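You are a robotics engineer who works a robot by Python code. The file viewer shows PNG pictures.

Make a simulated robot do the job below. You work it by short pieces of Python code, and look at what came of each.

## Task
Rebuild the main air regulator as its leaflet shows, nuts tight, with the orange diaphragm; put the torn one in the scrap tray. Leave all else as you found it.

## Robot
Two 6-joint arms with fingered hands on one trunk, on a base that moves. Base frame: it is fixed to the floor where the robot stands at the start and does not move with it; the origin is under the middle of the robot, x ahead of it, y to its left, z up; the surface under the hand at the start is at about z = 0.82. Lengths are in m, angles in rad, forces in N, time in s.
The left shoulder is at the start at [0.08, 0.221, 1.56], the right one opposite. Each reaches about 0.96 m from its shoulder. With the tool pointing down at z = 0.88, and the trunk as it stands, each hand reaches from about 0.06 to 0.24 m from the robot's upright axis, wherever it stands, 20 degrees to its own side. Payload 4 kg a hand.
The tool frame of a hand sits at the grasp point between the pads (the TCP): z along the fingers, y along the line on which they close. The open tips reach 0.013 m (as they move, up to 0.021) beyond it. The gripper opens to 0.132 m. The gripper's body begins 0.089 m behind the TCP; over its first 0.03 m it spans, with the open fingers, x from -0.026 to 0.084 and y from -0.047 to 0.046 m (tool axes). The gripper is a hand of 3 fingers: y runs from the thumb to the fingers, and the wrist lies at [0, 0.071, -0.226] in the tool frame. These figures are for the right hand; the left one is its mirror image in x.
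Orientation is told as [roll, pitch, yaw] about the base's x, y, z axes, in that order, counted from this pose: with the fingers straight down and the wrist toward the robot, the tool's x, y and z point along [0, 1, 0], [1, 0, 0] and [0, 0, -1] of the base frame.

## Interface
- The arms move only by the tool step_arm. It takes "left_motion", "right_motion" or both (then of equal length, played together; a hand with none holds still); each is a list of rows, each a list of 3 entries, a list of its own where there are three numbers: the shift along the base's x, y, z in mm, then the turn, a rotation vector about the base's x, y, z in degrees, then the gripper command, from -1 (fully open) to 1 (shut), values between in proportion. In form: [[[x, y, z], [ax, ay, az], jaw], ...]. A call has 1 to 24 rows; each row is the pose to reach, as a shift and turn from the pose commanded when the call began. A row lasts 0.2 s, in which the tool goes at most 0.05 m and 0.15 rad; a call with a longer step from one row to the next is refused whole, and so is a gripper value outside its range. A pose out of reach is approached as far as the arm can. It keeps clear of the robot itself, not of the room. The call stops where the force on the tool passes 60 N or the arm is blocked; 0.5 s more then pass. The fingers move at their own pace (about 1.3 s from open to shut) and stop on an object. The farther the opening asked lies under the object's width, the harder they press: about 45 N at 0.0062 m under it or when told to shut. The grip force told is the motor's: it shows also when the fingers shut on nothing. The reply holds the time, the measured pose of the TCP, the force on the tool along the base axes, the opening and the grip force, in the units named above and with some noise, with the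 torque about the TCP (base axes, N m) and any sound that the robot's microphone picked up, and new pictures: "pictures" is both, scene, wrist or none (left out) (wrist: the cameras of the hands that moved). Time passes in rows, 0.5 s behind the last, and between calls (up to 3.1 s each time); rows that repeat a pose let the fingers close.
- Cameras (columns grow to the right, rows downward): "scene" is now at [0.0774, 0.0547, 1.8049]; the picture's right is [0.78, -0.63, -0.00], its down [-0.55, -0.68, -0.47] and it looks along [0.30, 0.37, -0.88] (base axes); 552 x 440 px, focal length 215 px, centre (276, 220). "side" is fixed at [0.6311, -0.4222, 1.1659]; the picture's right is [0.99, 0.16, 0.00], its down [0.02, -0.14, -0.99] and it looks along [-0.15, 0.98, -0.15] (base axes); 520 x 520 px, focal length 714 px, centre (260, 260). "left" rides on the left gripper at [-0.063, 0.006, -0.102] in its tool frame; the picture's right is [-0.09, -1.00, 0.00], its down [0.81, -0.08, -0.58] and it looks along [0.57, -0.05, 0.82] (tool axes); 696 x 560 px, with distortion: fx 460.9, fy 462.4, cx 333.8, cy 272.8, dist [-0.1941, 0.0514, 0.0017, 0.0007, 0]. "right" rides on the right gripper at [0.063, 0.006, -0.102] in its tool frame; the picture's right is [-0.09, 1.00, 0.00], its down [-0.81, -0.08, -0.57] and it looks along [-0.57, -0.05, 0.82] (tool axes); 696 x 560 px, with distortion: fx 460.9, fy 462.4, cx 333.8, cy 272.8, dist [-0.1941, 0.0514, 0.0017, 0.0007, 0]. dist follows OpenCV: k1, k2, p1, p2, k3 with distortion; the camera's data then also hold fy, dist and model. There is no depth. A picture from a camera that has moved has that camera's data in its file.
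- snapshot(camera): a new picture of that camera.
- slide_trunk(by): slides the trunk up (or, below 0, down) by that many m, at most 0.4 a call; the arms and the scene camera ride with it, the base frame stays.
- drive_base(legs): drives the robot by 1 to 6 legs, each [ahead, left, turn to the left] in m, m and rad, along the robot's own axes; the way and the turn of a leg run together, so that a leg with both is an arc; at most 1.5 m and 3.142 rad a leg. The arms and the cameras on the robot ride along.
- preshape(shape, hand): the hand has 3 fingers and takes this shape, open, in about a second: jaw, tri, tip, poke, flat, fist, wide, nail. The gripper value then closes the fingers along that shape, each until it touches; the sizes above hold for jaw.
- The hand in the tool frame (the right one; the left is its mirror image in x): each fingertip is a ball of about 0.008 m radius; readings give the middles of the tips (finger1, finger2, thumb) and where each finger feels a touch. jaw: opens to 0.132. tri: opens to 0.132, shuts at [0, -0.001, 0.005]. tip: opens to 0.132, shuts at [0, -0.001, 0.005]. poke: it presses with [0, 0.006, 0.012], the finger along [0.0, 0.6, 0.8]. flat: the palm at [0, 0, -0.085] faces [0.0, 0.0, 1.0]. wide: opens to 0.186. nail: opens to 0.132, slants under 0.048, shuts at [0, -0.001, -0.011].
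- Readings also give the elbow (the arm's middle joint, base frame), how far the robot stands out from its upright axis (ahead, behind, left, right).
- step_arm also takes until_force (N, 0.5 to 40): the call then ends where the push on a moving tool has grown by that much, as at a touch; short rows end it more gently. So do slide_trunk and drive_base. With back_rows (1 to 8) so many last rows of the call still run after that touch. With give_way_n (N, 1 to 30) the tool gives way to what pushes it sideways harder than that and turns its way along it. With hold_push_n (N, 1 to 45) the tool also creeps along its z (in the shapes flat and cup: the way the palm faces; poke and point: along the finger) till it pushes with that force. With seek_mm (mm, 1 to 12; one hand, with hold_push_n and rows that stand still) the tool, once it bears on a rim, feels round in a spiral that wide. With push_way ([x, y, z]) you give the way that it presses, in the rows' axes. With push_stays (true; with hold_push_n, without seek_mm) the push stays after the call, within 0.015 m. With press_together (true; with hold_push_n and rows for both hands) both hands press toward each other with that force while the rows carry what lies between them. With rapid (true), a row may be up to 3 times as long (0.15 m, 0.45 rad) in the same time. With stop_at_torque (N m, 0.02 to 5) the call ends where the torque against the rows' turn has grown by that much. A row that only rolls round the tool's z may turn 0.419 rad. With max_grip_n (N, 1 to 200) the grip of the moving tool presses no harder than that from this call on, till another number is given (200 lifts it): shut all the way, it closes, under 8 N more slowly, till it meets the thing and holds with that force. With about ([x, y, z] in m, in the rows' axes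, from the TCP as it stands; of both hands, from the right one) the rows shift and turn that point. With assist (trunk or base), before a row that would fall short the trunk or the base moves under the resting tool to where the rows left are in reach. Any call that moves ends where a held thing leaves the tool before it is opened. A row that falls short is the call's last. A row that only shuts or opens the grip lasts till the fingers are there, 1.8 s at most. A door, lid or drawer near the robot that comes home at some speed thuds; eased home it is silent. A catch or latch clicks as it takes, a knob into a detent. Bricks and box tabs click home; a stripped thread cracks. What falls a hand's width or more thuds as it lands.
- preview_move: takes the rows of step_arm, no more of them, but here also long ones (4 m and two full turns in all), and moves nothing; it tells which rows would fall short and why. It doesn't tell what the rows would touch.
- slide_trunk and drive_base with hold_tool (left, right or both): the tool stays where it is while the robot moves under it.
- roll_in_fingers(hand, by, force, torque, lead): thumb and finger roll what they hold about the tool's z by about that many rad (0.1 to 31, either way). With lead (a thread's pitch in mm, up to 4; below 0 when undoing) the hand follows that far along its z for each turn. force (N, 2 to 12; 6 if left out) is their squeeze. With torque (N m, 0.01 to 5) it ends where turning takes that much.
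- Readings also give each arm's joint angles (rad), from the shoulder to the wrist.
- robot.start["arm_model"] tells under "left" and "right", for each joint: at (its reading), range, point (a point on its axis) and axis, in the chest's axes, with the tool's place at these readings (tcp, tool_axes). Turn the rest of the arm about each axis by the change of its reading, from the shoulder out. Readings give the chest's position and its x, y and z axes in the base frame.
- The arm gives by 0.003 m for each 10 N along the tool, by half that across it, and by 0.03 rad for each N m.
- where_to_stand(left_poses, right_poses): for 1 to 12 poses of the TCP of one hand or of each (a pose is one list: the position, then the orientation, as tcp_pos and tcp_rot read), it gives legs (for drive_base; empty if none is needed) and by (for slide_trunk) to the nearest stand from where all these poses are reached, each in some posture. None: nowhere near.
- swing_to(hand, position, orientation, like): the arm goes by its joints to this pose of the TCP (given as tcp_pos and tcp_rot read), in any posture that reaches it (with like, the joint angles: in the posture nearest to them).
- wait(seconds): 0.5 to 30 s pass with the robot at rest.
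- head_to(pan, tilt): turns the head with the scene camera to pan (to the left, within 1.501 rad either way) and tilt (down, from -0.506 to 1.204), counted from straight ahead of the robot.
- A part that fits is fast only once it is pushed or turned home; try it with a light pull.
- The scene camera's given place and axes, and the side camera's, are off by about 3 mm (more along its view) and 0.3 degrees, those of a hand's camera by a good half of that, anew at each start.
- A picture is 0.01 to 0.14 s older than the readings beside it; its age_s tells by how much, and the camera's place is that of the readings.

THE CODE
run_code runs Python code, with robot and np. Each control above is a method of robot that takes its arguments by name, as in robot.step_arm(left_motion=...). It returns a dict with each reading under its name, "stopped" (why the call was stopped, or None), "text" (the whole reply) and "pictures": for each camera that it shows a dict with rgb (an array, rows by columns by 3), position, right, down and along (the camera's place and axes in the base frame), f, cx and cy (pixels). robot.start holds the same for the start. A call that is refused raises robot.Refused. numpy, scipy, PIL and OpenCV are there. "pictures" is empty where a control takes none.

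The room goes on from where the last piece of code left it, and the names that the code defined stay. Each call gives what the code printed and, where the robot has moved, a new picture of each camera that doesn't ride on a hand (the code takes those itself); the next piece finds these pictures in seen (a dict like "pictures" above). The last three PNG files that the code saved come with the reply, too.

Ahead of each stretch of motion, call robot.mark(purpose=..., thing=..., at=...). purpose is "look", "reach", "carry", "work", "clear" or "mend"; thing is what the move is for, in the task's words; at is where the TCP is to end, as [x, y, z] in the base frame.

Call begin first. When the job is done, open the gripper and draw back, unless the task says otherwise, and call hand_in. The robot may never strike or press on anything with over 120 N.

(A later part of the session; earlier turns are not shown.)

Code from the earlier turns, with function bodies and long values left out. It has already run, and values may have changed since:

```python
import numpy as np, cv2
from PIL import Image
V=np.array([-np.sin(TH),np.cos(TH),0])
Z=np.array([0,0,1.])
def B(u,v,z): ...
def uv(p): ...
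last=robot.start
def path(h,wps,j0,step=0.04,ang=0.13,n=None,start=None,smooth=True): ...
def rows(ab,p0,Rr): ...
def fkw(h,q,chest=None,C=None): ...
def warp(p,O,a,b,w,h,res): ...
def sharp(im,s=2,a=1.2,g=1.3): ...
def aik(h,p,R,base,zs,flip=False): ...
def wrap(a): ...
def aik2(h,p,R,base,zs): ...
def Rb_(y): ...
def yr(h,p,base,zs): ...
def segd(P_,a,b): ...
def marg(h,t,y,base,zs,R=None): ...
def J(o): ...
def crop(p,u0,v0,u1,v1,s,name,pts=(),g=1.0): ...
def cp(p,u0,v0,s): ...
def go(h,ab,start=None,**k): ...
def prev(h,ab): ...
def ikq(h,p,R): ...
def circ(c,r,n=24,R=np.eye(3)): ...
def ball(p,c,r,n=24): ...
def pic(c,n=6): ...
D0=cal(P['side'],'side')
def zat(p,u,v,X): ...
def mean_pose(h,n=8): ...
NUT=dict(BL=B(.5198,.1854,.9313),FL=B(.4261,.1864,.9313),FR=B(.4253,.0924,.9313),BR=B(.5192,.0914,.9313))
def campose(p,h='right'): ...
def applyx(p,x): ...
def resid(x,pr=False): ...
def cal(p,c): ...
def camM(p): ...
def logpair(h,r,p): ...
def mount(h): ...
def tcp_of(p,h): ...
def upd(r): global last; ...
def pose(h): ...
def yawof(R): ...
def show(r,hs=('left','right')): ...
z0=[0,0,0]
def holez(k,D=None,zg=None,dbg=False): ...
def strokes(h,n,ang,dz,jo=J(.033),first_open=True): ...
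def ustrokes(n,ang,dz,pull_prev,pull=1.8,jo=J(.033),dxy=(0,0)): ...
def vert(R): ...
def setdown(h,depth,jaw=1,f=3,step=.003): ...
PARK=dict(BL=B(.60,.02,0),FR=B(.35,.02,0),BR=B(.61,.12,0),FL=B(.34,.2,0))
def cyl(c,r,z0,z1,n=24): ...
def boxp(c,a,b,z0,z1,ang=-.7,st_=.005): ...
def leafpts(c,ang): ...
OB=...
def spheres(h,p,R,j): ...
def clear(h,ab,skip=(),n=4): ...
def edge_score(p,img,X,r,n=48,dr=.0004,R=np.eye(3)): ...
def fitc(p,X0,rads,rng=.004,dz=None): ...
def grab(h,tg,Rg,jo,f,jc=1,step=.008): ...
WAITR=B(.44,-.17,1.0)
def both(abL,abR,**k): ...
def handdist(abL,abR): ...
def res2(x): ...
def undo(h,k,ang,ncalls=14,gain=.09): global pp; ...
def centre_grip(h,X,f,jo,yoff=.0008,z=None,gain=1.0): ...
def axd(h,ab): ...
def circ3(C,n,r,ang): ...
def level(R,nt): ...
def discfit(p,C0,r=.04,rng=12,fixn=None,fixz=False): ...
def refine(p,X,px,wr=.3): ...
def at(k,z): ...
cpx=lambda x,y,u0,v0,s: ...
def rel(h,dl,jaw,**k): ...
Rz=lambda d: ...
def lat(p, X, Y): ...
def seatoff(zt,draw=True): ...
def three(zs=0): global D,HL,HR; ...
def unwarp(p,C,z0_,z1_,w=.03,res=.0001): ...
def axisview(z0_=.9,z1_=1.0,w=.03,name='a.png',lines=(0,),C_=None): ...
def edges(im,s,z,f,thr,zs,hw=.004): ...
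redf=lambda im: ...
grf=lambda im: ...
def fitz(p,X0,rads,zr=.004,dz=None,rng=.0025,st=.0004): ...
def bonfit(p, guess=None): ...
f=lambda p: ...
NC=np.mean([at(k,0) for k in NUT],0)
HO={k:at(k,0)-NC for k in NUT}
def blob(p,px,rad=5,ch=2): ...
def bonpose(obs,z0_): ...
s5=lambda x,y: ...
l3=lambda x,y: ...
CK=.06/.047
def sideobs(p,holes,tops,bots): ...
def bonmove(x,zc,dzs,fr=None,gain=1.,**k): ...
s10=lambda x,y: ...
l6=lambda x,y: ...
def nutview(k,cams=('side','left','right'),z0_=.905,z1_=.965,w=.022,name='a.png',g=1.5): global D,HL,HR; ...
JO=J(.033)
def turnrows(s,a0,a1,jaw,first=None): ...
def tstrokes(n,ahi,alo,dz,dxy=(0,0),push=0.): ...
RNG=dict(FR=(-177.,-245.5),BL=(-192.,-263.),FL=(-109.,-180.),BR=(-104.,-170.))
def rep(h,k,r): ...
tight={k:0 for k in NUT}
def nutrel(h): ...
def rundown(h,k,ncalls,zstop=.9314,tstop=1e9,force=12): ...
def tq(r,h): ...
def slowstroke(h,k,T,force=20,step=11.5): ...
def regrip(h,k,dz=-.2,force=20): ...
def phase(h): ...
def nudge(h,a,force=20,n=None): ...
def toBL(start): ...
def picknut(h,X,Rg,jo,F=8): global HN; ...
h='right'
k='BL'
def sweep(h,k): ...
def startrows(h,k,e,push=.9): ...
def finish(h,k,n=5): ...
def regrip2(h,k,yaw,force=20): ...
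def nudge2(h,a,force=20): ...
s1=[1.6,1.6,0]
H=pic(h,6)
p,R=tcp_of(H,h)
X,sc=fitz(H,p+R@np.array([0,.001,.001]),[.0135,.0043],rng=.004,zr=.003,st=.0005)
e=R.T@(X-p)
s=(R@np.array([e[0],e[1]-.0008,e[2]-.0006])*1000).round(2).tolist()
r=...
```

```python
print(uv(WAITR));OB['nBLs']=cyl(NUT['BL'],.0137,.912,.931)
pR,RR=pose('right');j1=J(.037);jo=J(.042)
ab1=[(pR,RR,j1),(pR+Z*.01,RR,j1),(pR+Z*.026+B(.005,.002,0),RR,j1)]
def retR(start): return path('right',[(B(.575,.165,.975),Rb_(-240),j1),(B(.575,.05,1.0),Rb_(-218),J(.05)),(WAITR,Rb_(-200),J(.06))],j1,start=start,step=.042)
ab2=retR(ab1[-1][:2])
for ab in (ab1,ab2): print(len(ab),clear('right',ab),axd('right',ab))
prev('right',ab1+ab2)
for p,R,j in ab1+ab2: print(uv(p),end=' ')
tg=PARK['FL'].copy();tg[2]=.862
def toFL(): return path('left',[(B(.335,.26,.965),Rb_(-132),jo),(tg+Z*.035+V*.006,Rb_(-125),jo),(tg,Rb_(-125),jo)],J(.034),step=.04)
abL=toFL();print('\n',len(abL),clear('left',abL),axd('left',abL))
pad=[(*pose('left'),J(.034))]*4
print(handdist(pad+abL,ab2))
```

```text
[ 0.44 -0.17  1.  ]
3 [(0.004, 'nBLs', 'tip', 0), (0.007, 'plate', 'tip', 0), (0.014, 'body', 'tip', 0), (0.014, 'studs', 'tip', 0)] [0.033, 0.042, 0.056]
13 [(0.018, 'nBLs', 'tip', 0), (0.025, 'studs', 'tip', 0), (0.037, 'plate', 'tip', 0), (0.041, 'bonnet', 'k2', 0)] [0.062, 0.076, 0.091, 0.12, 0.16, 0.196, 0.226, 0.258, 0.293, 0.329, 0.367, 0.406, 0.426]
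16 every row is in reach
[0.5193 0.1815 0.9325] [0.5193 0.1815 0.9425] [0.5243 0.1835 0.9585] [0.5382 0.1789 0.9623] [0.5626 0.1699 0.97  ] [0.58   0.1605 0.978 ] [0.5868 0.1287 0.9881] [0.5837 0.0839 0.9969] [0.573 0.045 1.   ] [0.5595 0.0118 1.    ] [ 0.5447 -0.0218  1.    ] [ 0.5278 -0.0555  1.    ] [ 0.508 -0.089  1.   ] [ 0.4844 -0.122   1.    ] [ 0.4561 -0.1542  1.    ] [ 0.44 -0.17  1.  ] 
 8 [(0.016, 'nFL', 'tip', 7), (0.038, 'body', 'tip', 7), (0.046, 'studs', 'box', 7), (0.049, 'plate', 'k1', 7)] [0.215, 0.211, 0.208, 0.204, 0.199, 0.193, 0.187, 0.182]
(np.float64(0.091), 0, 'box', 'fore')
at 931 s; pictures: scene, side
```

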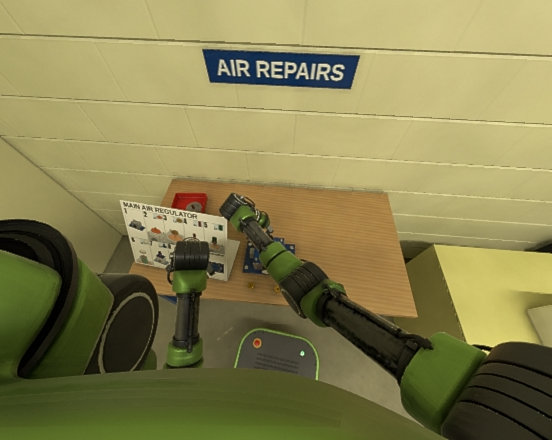

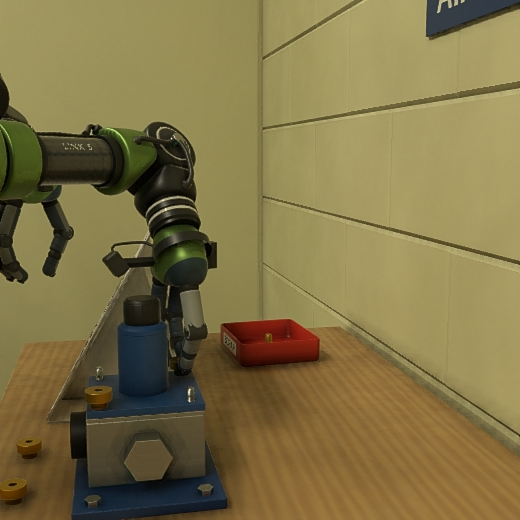

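```python
WAITR=B(.345,-.22,1.0)
def retR(start): return path('right',[(B(.575,.165,.975),Rb_(-240),j1),(B(.555,.04,1.0),Rb_(-218),J(.05)),(WAITR,Rb_(-205),J(.06))],j1,start=start,step=.044)
ab2=retR(ab1[-1][:2]);print(len(ab2),clear('right',ab2));ok=prev('right',ab1+ab2)
if ok:
    robot.mark(purpose='clear',thing='nut (back left)',at=ab1[-1][0].tolist())
    r=go('right',ab1);show(r,['right'])
    ab2=retR(None);abL=toFL();pad=[(*pose('left'),J(.034))]*(len(ab2)-len(abL)-1)
    print(handdist(pad+abL,ab2));kw=both(pad+abL,ab2);t=robot.preview_move(**kw)['text'].split('\n')[0];print(t)
    if t.startswith('every'):
        robot.mark(purpose='reach',thing='nut (front left)',at=PARK['FL'].tolist())
        r=upd(robot.step_arm(**kw));show(r)
        HL=pic('left',6);D=pic('side',12);print([(k_,holez(k_,D)) for k_ in ('FR','BL')])
        X,sc=fitz(HL,PARK['FL'],[.0135,.0043],rng=.005,zr=.003,st=.001);print(uv(X),sc)
        crop(HL,180,60,520,340,3,'a.png',[circ(X,.0135,20),circ(X,.0043,10)])
        Image.fromarray(np.vstack([crop(p,70,345,220,425,8,None,g=1.4) for p in (D,D0)])).save('b.png')
```

```text
15 [(0.018, 'nBLs', 'tip', 0), (0.025, 'studs', 'tip', 0), (0.034, 'bonnet', 'mid', 4), (0.037, 'plate', 'tip', 0)]
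18 every row is in reach
t 933.5 stopped: None
right uvz [0.5265 0.1842 0.9598] tilt [-0.16  0.16] yaw -254.9 F [ 0.6 -0.7  0.2] T [0.02, 0.05, 0.01] gap 0.0371 gf 0.1 q [-0.85  0.66  0.96 -0.65 -1.9  -1.24]
(np.float64(0.092), 0, 'box', 'fore')
every row is in reach
t 937.7 stopped: None
left uvz [0.344  0.2004 0.8609] tilt [0.01 0.18] yaw -125.0 F [-0.2 -0.  -0.4] T [0.01, 0.01, 0.0] gap 0.0426 gf 0.1 q [-0.52 -0.36  1.96 -0.7  -1.62 -1.56]
right uvz [ 0.3457 -0.2217  0.9987] tilt [-0.32  0.27] yaw -205.1 F [0.4 0.3 0.5] T [-0.01, -0.01, 0.04] gap 0.0595 gf 0.1 q [ 0.06 -0.35  2.36 -0.16 -1.34 -2.91]
[('FR', (np.float64(0.9308999999999998), np.float32(55.54548))), ('BL', (np.float64(0.9302999999999999), np.float32(37.60521)))]
[0.3433 0.2036 0.8383] 12.26920393972896
at 938 s; pictures: scene, side, a.png, b.png
```

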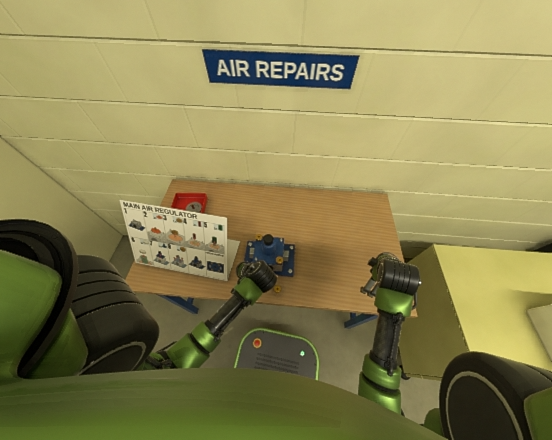

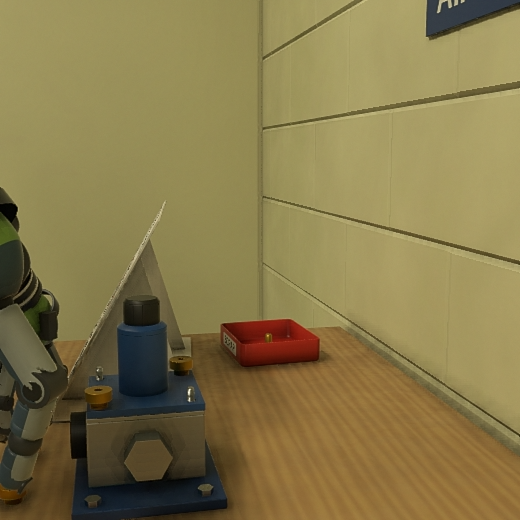

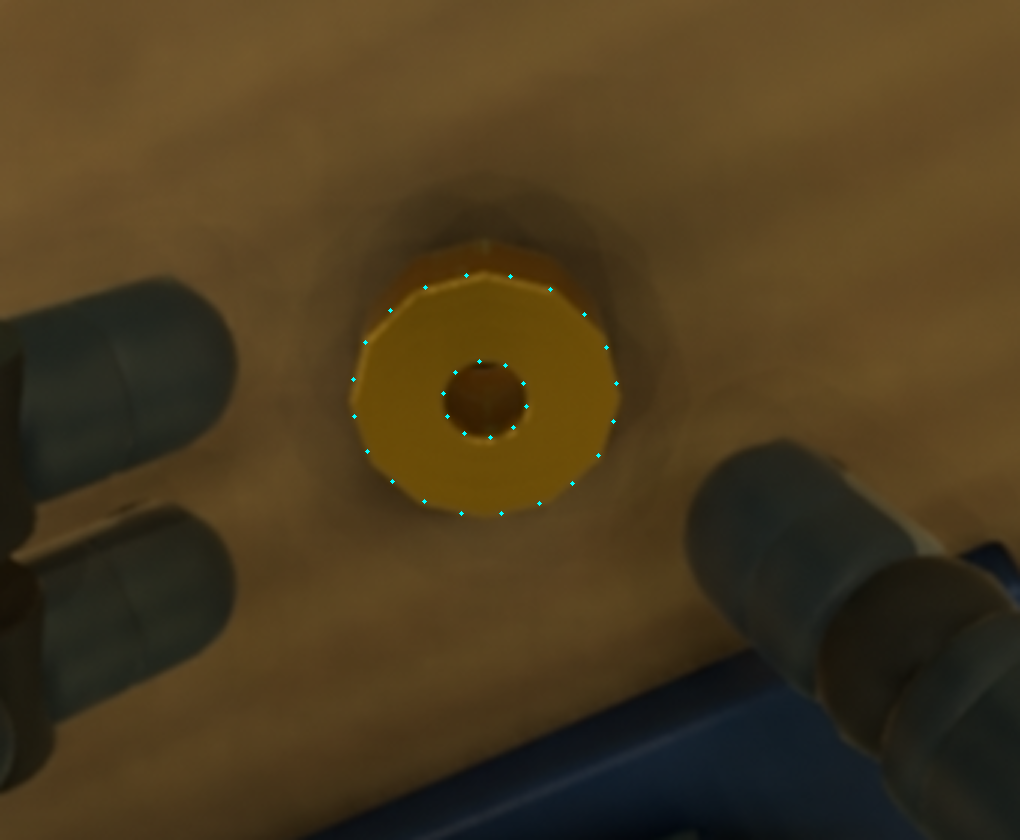

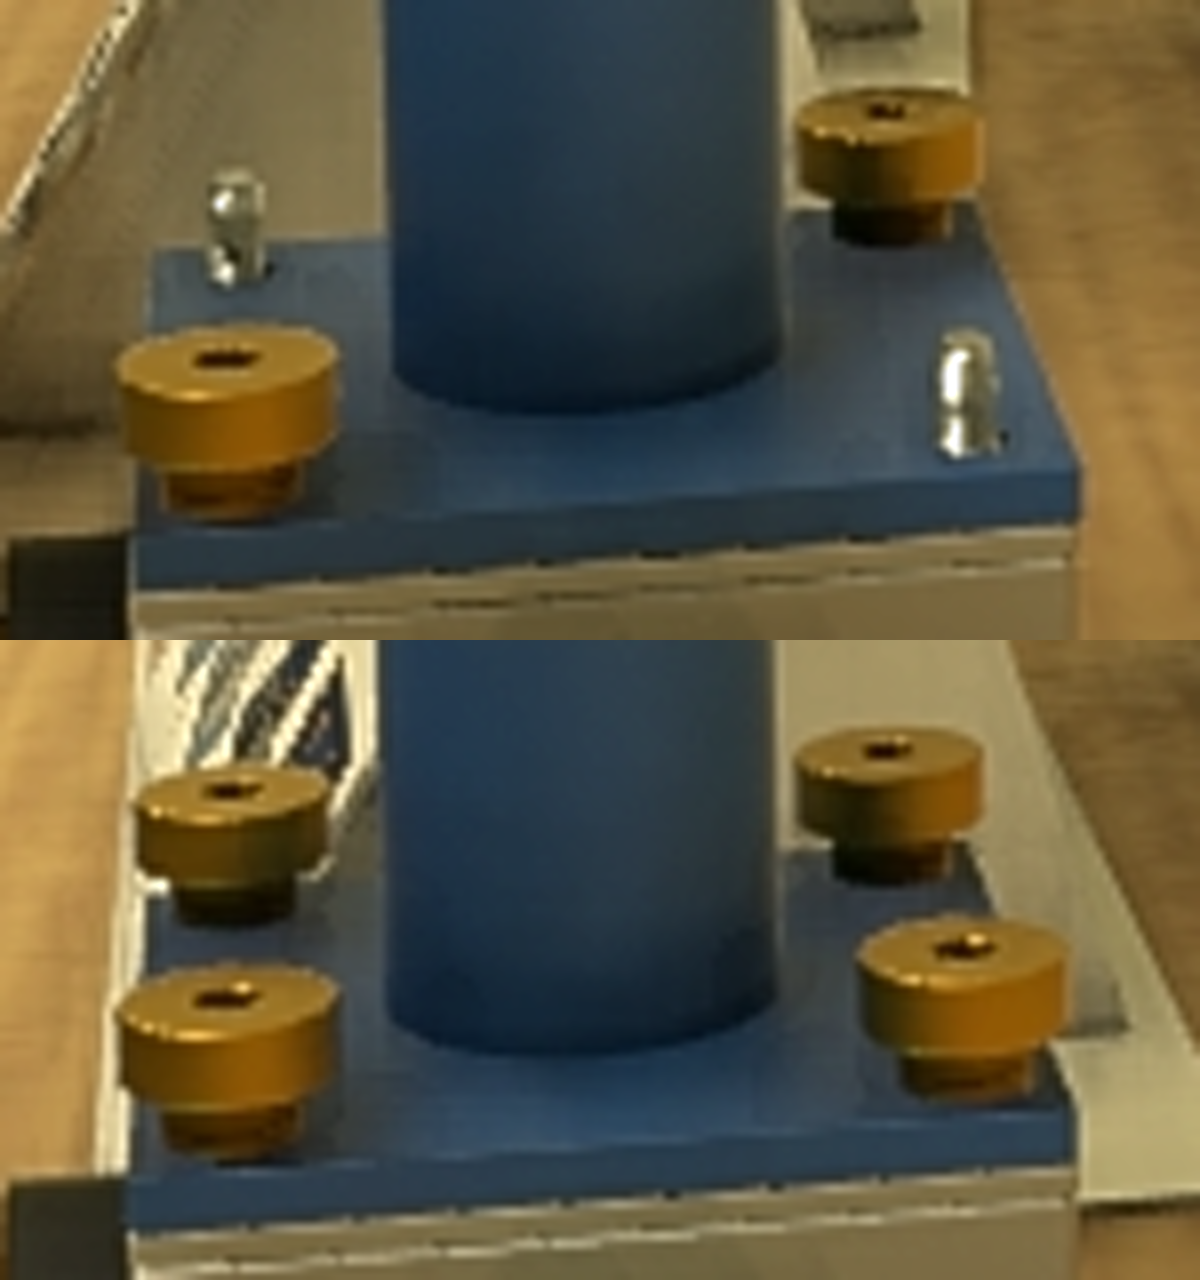

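```python
h='left';k='FL'
en=picknut(h,X,Rb_(-125),jo)
OB.pop('nFL');p0,R_=pose(h);Rg=Rb_(-110)
tg=at(k,.9485)-Rg@np.array([en[0],en[1],0])
ab=path(h,[(p0+Z*.045,R_,1),(B(.375,.198,.945),Rb_(-116),1),(tg+Z*.008-B(.012,-.002,0),Rg,1),(tg,Rg,1)],1,step=.03)
print(len(ab),clear(h,ab),axd(h,ab));prev(h,ab);sweep(h,k)
for p,R,j in ab: print(uv(p),end=' ')
```

```text
t 938.9 stopped: None
left uvz [0.3428 0.2056 0.8418] tilt [ 0.01 -0.15] yaw -125.0 F [0.  0.3 0.1] T [-0.01, -0.02, -0.03] gap 0.0331 gf 0.1 q [-0.51 -0.37  1.91 -0.7  -1.56 -1.54]
[0.3435 0.2049 0.8383] 12.750712350071659 [0.001  0.0001 0.0035]
t 940.7 stopped: None
left uvz [0.3437 0.2045 0.8405] tilt [ 0.01 -0.29] yaw -125.0 F [0.2 0.9 0.1] T [0.03, 0.03, -0.02] gap 0.0188 gf 5.8 q [-0.5  -0.36  1.9  -0.7  -1.55 -1.54]
   left_mean force : [-0.04, -0.06, 0.23]
   left_touch : [[-0.0071, 0.0119, 0.005], [0.0072, 0.0128, 0.0048], [0.0004, -0.0109, 0.0038]]
   right_mean force : [-0.14, -0.09, 0.13]
[[-0.0119, 0.0167, 0.0054], [0.0128, 0.0181, 0.0053], [-0.0003, -0.0183, 0.0035]]
[0.3433 0.2029 0.839 ] 12.031347091294364 [0.0005 0.0016 0.0015]
8 [(0.011, 'bonnet', 'k2', 7), (0.016, 'studs', 'tip', 7), (0.023, 'plate', 'tip', 7), (0.03, 'body', 'tip', 7)] [0.178, 0.186, 0.193, 0.194, 0.191, 0.183, 0.174, 0.168]
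8 every row is in reach
[(0.007, 'plate', 'tip', 8), (0.009, 'bonnet', 'k1', 8), (0.014, 'body', 'tip', 8), (0.032, 'nFRs', 'k2', 0), (0.034, 'nBLs', 'k2', 8)] (np.float64(0.231), 0, 'wrist', 'box') [0.163, 0.164, 0.165, 0.164, 0.163, 0.16, 0.157, 0.153, 0.147]
[0.3437 0.2045 0.853 ] [0.3437 0.2045 0.877 ] [0.346  0.2041 0.9006] [0.357  0.2018 0.9249] [0.3722 0.1986 0.943 ] [0.3922 0.1939 0.9526] [0.4157 0.1885 0.9561] [0.4255 0.187  0.9485]
at 941 s; pictures: scene, side, a.png
```

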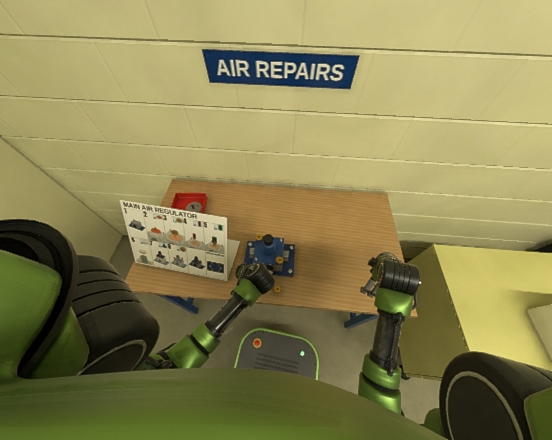

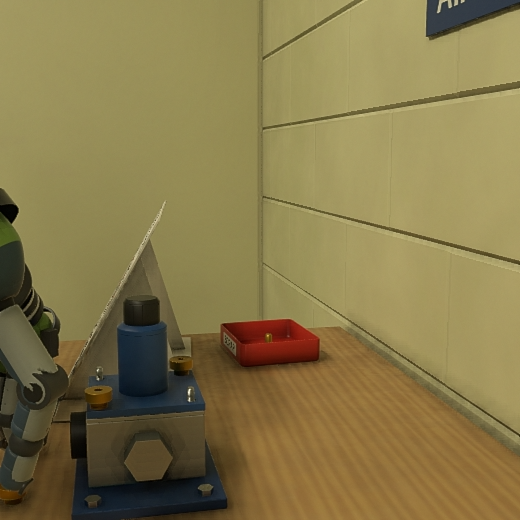

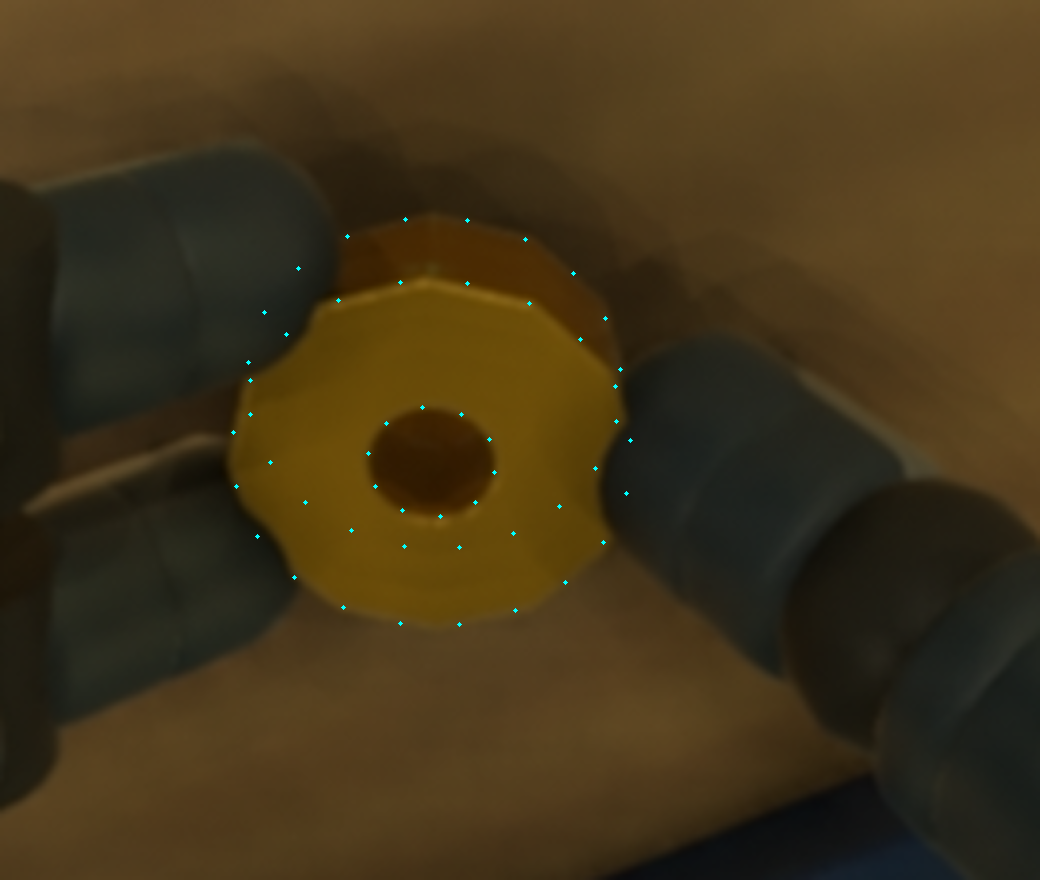

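```python
robot.mark(purpose='carry',thing='nut (front left)',at=at(k,.936).tolist())
r=go(h,ab);show(r,[h]);print(r['left_fingertips'])
nutview(k,cams=('side','left'),z0_=.9)
Image.fromarray(f(HL)).save('b.png');print(nutrel(h)[0])
```

```text
t 942.9 stopped: None
left uvz [0.4259 0.1882 0.9457] tilt [0.03 0.41] yaw -110.1 F [ 0.3 -0.3 -0.1] T [-0.03, 0.04, 0.02] gap 0.0188 gf 5.2 q [-0.4  -0.09  1.98 -0.75 -1.92 -1.66]
   left_touch : [[-0.0072, 0.012, 0.0052], [0.0069, 0.013, 0.0051], [0.001, -0.0109, 0.0034]]
[[-0.0119, 0.0167, 0.0054], [0.0128, 0.0181, 0.0053], [-0.0003, -0.0183, 0.0035]]
side lat dir [-1.     -0.0043  0.    ]
left lat dir [0.2923 0.9563 0.    ]
[0.0006 0.0016 0.0015]
at 943 s; pictures: scene, side, a.png, b.png
```

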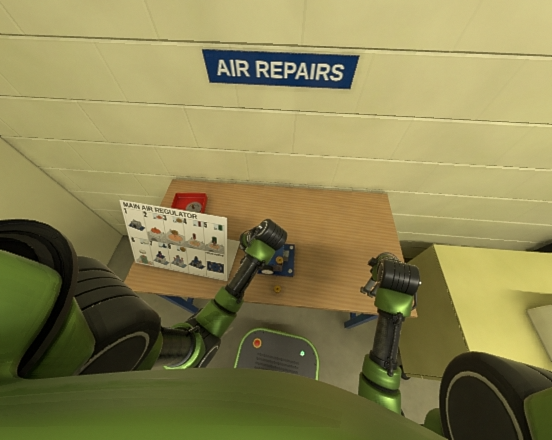

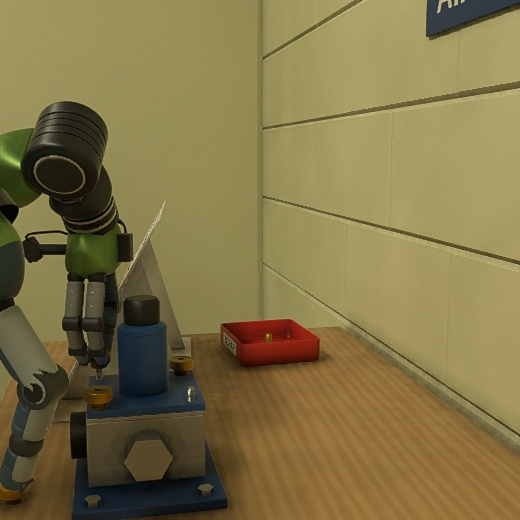

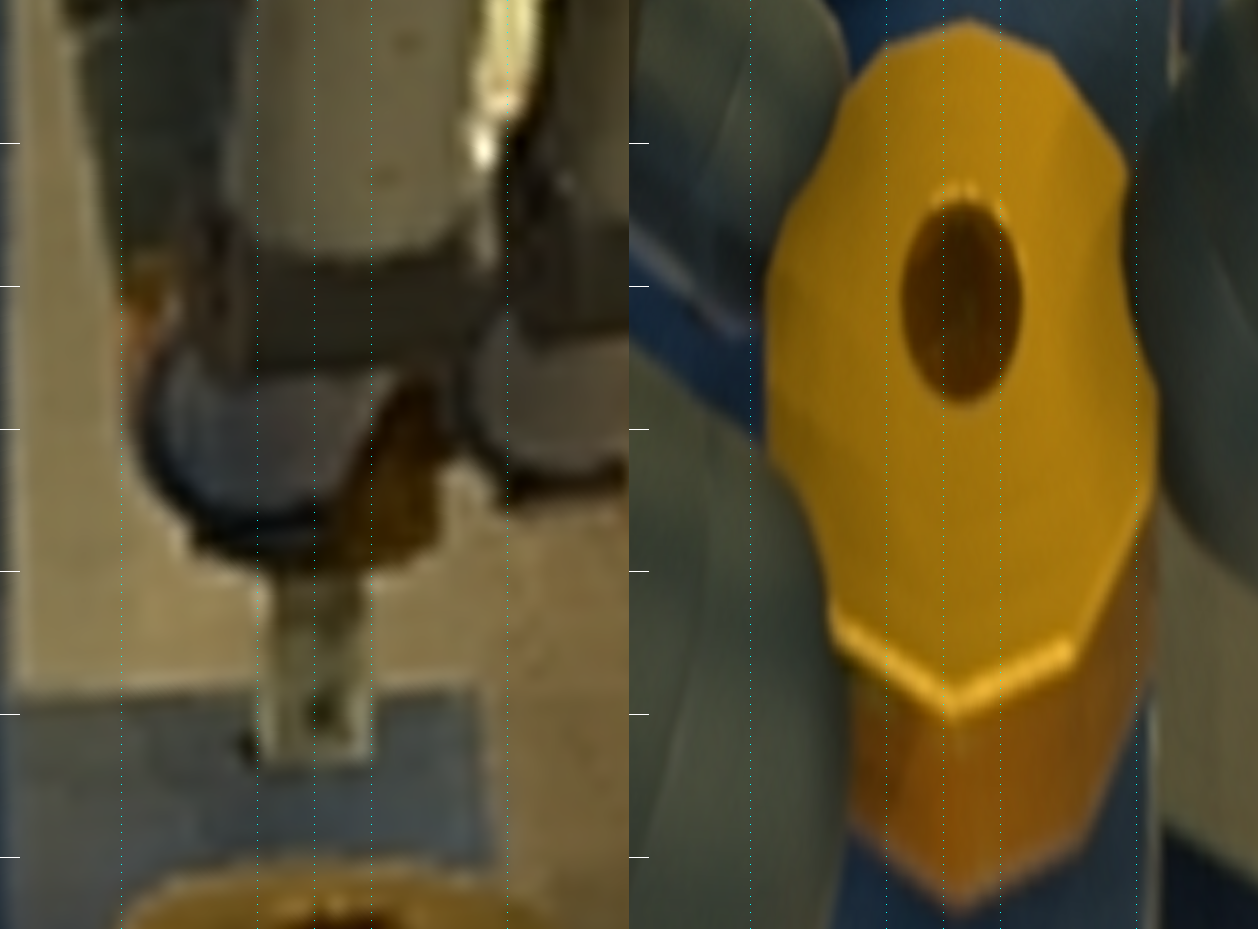

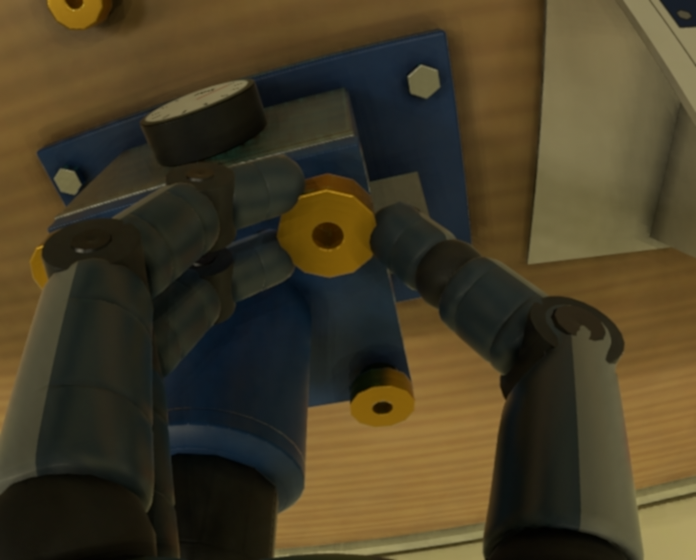

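```python
XB,sc=fitc(HL,at('BL',.9306),[.0135,.0043],rng=.003);print('BL seen at',(uv(XB-at('BL',.9306))*1000).round(2),sc)
p,R=tcp_of(HL,'left');e=nutrel(h)[0];Xn=p+R@e;print('nut',(uv(Xn-at(k,0))*1000).round(2))
sq=lambda z,s=CK,off=0*Z:np.vstack([np.linspace(NC+off+HO[a]*s+Z*z,NC+off+HO[b]*s+Z*z,30) for a,b in (('FR','FL'),('FL','BL'))])
crop(HL,250,70,450,440,4,'a.png',[sq(.912),sq(.905)[:30],circ(at('BL',.9306),.0135,20),circ(at('BL',.9306),.0043,10)],g=1.5);
```

```text
BL seen at [-1.1   0.29  0.  ] 11.898555790235374
nut [  0.44   1.19 944.23]
at 943 s; pictures: a.png
```

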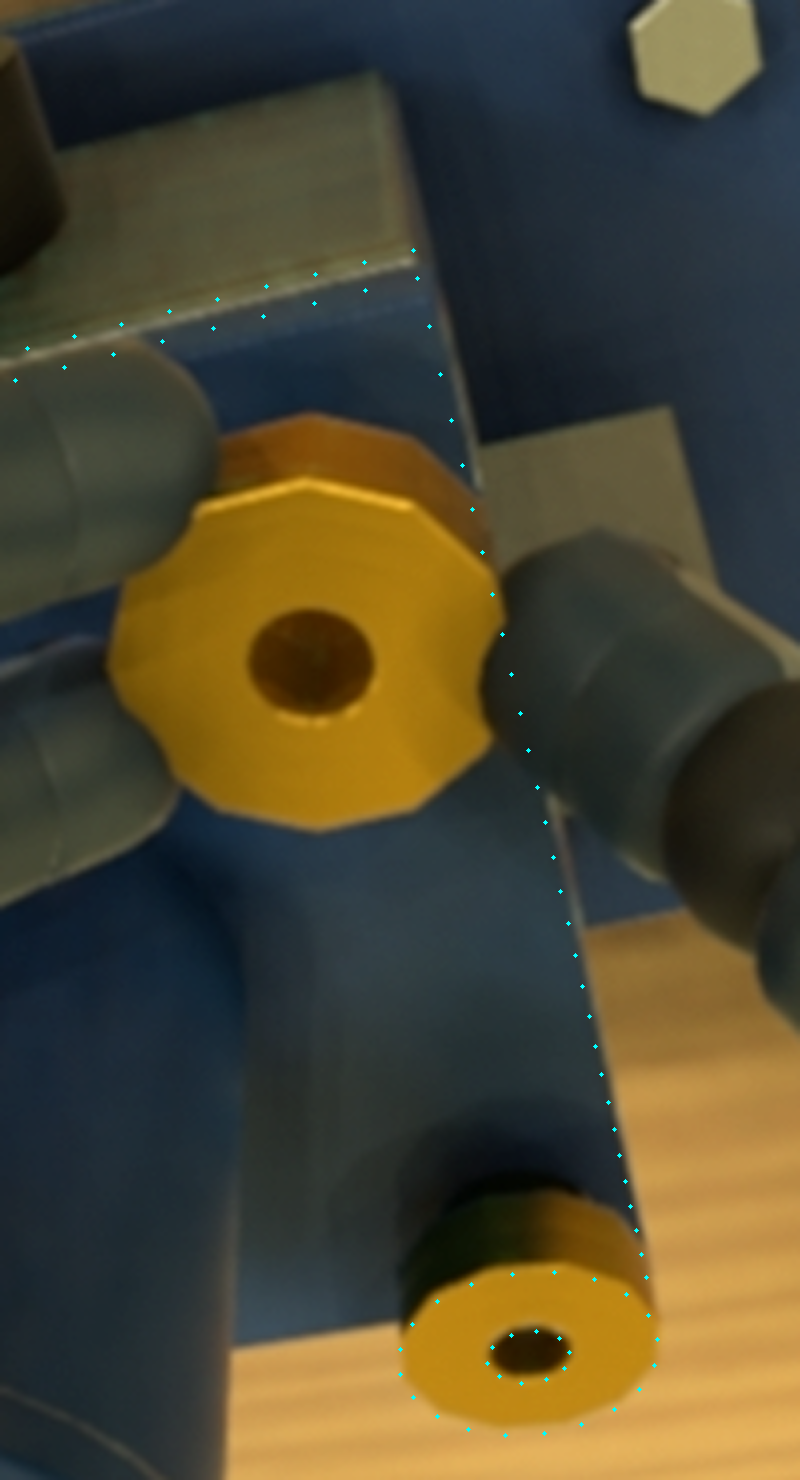

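```python
a,b=-.0001,-.0007
r=rel(h,[(a,b,0),(a,b,-.0015),(a,b,-.003),(a,b,-.005),(a,b,-.007),(a,b,-.009),(a,b,-.0105),(a,b,-.012)],1,until_force=3);show(r,[h])
nutview(k,cams=('side','left'),z0_=.9);print(nutrel(h)[0])
```

```text
t 945.1 stopped: stopped in row 8 (left hand): the force on the tool changed by as much as was asked; the commanded pose now lies on the row's line, as far along as the tool got
left uvz [0.4265 0.1856 0.9373] tilt [-0.01  0.4 ] yaw -110.2 F [-0.1  0.8 -0.8] T [0.04, 0.02, 0.0] gap 0.0193 gf 6.1 q [-0.4  -0.1   1.95 -0.74 -1.9  -1.63]
   left_touch : [[-0.0071, 0.0125, 0.0049], [0.0067, 0.0128, 0.0051], [-0.0003, -0.0114, 0.0039]]
   stopped in row 8 (left hand) : the force on the tool changed by as much as was asked; the commanded pose now lies on the row's line, as far along as the tool got
side lat dir [-1.     -0.0043  0.    ]
left lat dir [0.2596 0.9657 0.    ]
[-0.0001  0.001   0.0005]
at 945 s; pictures: scene, side, a.png
```

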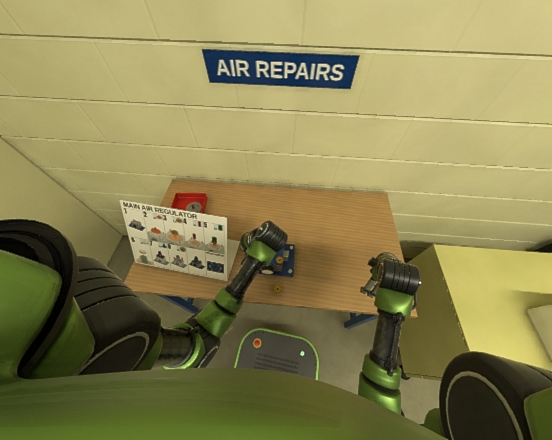

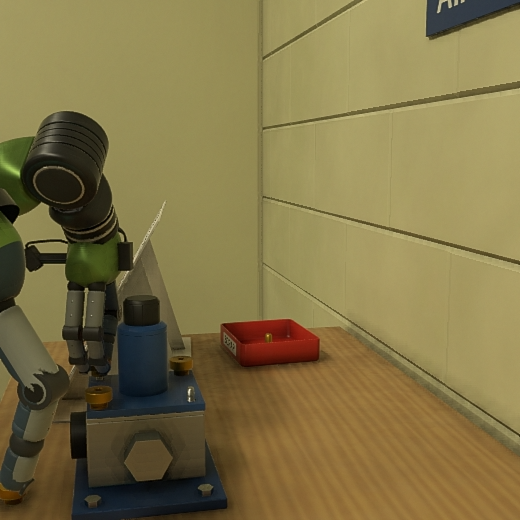

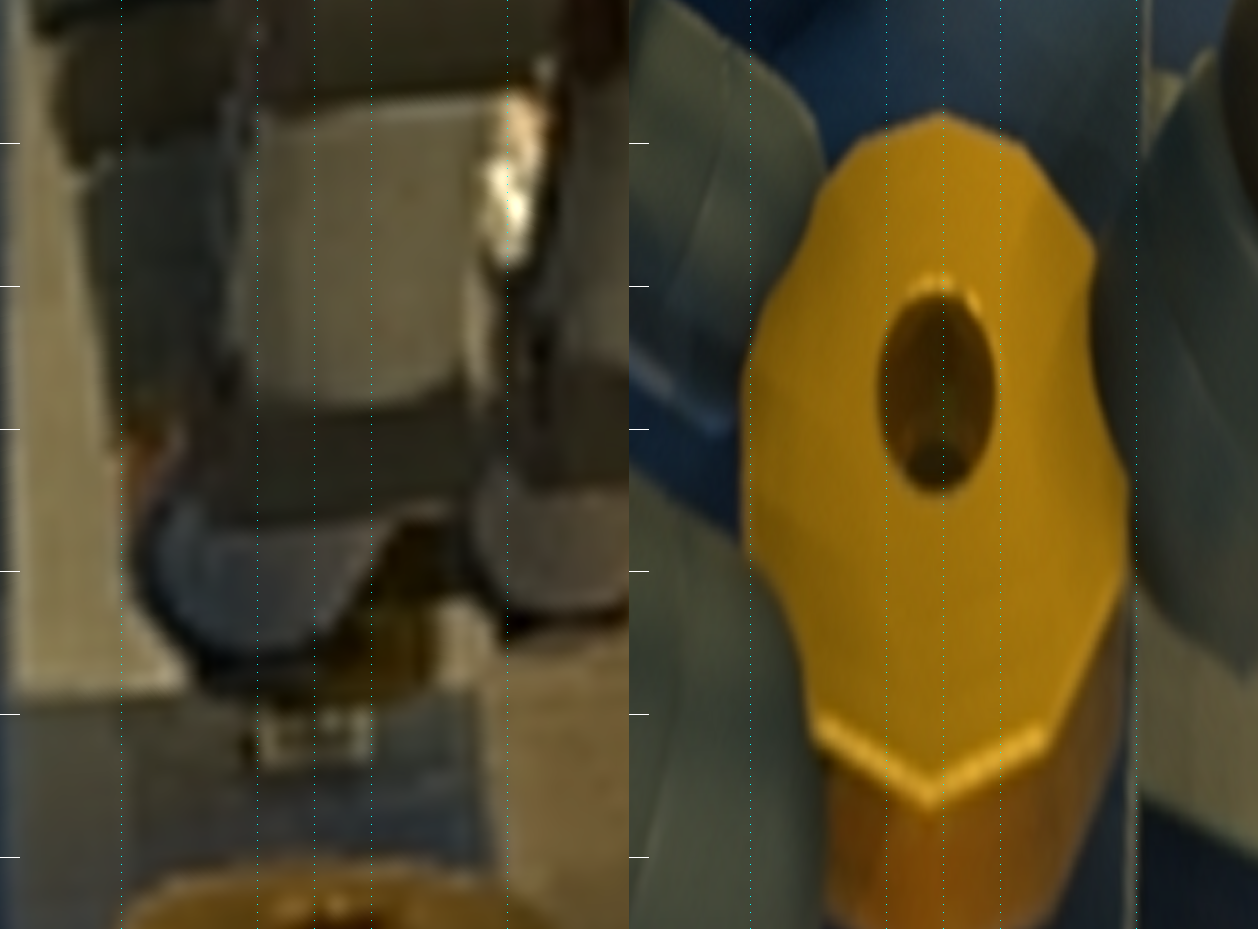

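```python
def lstrokes(n,ahi,alo,dz,dxy=(0,0),push=0.,s=(0,0,0),a=0.):
    """starts shut at angle a (the low end); n x (open, back to ahi, shut, turn to alo)"""
    out=[];s=list(s)
    for i in range(n):
        out.append([list(s),[0,0,a],JO])
        s=[dxy[0],dxy[1],round(s[2]+push+dz,2)];out+=turnrows(s,a,ahi,JO,first=s)
        out.append([list(s),[0,0,ahi],1])
        if push:
            s=[s[0],s[1],round(s[2]-push,2)];out+=turnrows(s,ahi,alo,1,first=s)
        else: out+=turnrows(s,ahi,alo,1)
        a=alo
    return out
ZG={}
def rep(h,k,r):
    p,R=pose(h);z,s_=holez(k,zg=.9356-min(tight[k],1700)/360*.00107)
    print('t',r['time_s'],round(tight[k]),'nut z %.4f (%.0f)'%(z,s_),uv(p),'yaw %.1f'%yawof(R),'F',uv(np.array(r[h+'_contact_force'])).round(1),'Tz',r[h+'_torque'][2],'gap',r[h+'_finger_gap'],[(x,r[x]) for x in r if 'lean' in x or 'sound' in x or 'heard' in x or 'micro' in x],r['stopped'])
    return z
def lstart(h,k):
    y0=yawof(pose(h)[1]);ahi,alo=round(RNG[k][0]-y0,1),round(RNG[k][1]-y0,1);s=[0,0,-.9]
    rw=turnrows(s,0,alo,1,first=s)+lstrokes(2,ahi,alo,-.25,push=.9,s=s,a=alo);print(len(rw))
    r=upd(robot.step_arm(**{h+'_motion':rw},max_grip_n=11));tight[k]+=-alo+2*(ahi-alo);return r,rep(h,k,r)
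robot.mark(purpose='work',thing='nut (front left)',at=at(k,.931).tolist())
r,z=lstart(h,k)
nutview(k,cams=('side','left'),z0_=.9);print(nutrel(h)[0])
```

```text
24
t 953.7 212 nut z 0.9349 (38) [0.426  0.1873 0.9373] yaw -179.7 F [ 3.2 -2.6  0.5] Tz 0.01 gap 0.0196 [] None
side lat dir [-1.     -0.0043  0.    ]
left lat dir [ 0.9954  0.0959 -0.    ]
[0.0004 0.0007 0.0015]
at 954 s; pictures: scene, side, a.png
```

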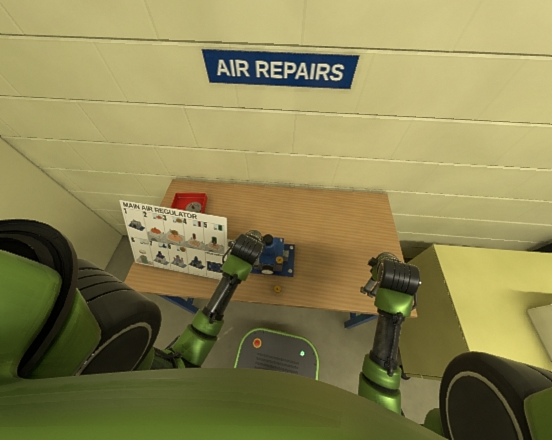

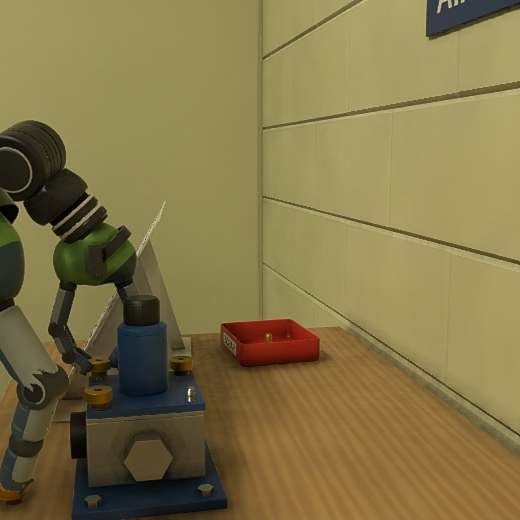

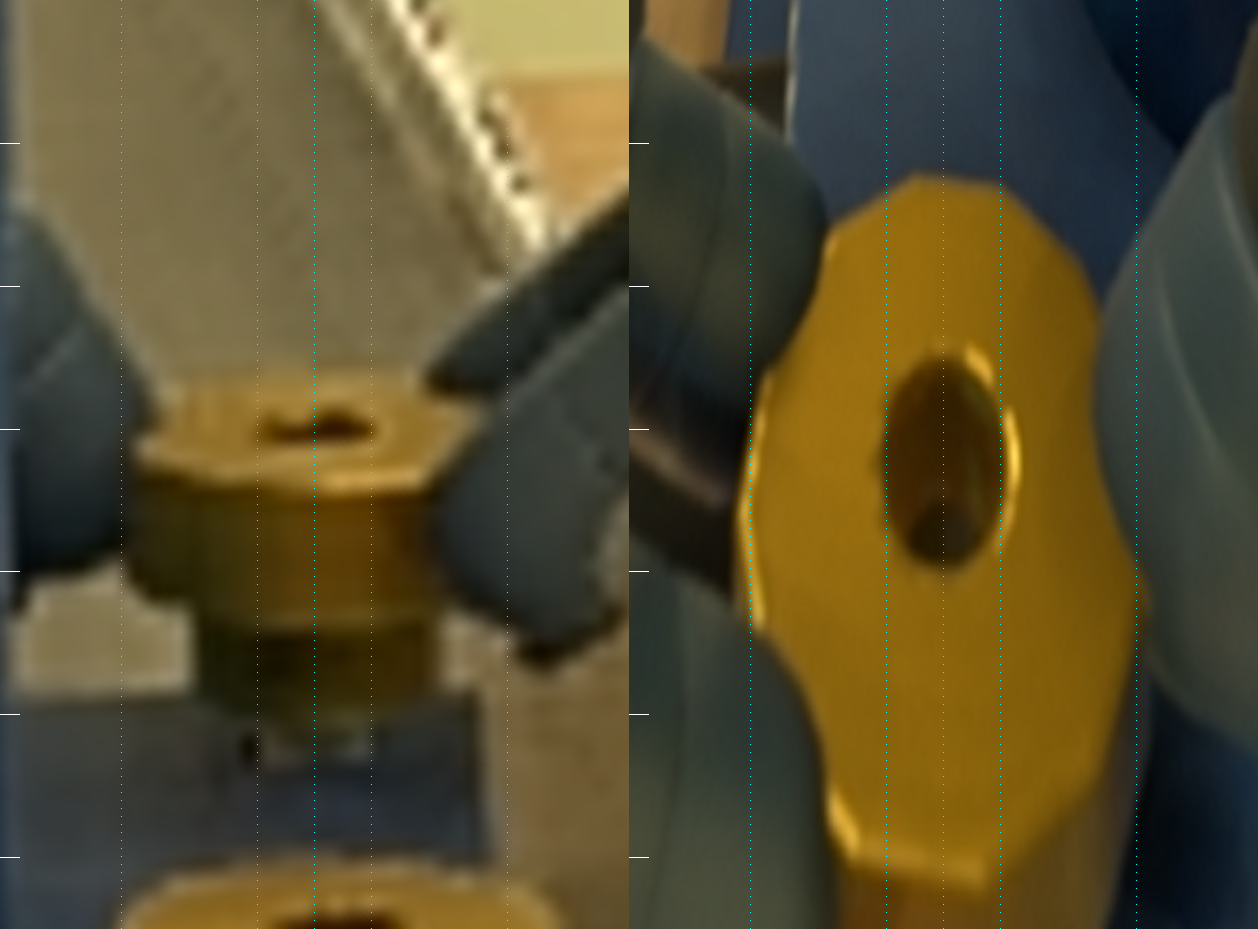

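```python
def lrundown(h,k,ncalls,zstop=.9308,tstop=1560,force=12):
    for i in range(ncalls):
        e,R,sc=nutrel(h);F=np.array(last[h+'_contact_force']);y0=yawof(R)
        if sc<8: e=np.array([0,.001,.0006])
        ew=R@np.array([e[0],e[1]-.001,0])*1000
        dxy=tuple(np.clip(F[:2]*.05+ew[:2]*.3,-.7,.7).round(2))
        dz=float(np.clip(-.22-.2*(e[2]*1000-.6)+(.45 if i==0 and tight[k]<300 else 0),-.7,.25))
        alo=round(RNG[k][1]-y0,1)
        if abs(alo)<1: alo=0.
        ahi=round(alo+RNG[k][0]-RNG[k][1],1)
        r=upd(robot.step_arm(**{h+'_motion':lstrokes(2,ahi,alo,dz,dxy=dxy)},max_grip_n=force));tight[k]+=2*(ahi-alo)
        print('e',(e*1000).round(1),round(sc),end=' ');z=rep(h,k,r)
        if r['stopped'] or z<=zstop or tight[k]>=tstop: break
    return r
r=lrundown(h,k,11)
nutview(k,cams=('side','left'),z0_=.9)
```

```text
e [0.4 0.7 1.5] 13 t 961.8 354 nut z 0.9343 (40) [0.4267 0.187  0.9377] yaw -179.6 F [3.  0.5 0.8] Tz -0.01 gap 0.0186 [] None
e [0.1 1.1 1. ] 13 t 969.8 496 nut z 0.9340 (41) [0.4273 0.1859 0.9355] yaw -179.6 F [ 4.8 -2.5 -0.2] Tz 0.02 gap 0.0204 [] None
e [0.1 1.2 1. ] 13 t 978.1 638 nut z 0.9335 (37) [0.4276 0.1857 0.935 ] yaw -179.7 F [ 2.  -1.  -0.4] Tz 0.03 gap 0.0182 [] None
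e [-0.   1.5  1. ] 13 t 986.0 780 nut z 0.9332 (43) [0.4266 0.1859 0.9343] yaw -179.7 F [ 1.8 -2.3  0.4] Tz 0.04 gap 0.0178 [] None
e [-0.   1.   0.5] 13 t 993.8 922 nut z 0.9326 (41) [0.4269 0.1859 0.934 ] yaw -179.8 F [ 0.2 -2.2 -0.1] Tz 0.04 gap 0.0183 [] None
e [0.  0.9 1.5] 13 t 1001.6 1064 nut z 0.9320 (44) [0.4276 0.1843 0.9325] yaw -179.6 F [ 1.3 -1.8 -0.9] Tz 0.06 gap 0.0173 [] None
e [-0.6  1.4  0.5] 14 t 1009.9 1206 nut z 0.9317 (48) [0.4269 0.1857 0.9326] yaw -179.6 F [ 2.6 -2.6  0. ] Tz 0.04 gap 0.0203 [] None
e [-0.3  1.4  0.5] 13 t 1018.0 1348 nut z 0.9311 (36) [0.4268 0.1854 0.9324] yaw -179.5 F [ 0.3 -1.7  0.2] Tz 0.05 gap 0.0201 [] None
e [-0.7  0.7  0.5] 13 t 1025.3 1490 nut z 0.9309 (46) [0.4271 0.1857 0.9322] yaw -179.4 F [ 0.1 -3.5  0.3] Tz 0.02 gap 0.0206 [] None
e [-0.6  1.   0.5] 13 t 1032.7 1632 nut z 0.9304 (44) [0.4271 0.1871 0.9309] yaw -179.5 F [ 1.4 -3.4 -0.3] Tz 0.17 gap 0.0194 [] None
side lat dir [-1.     -0.0043  0.    ]
left lat dir [ 0.9978  0.0657 -0.    ]
at 1033 s; pictures: scene, side, a.png
```

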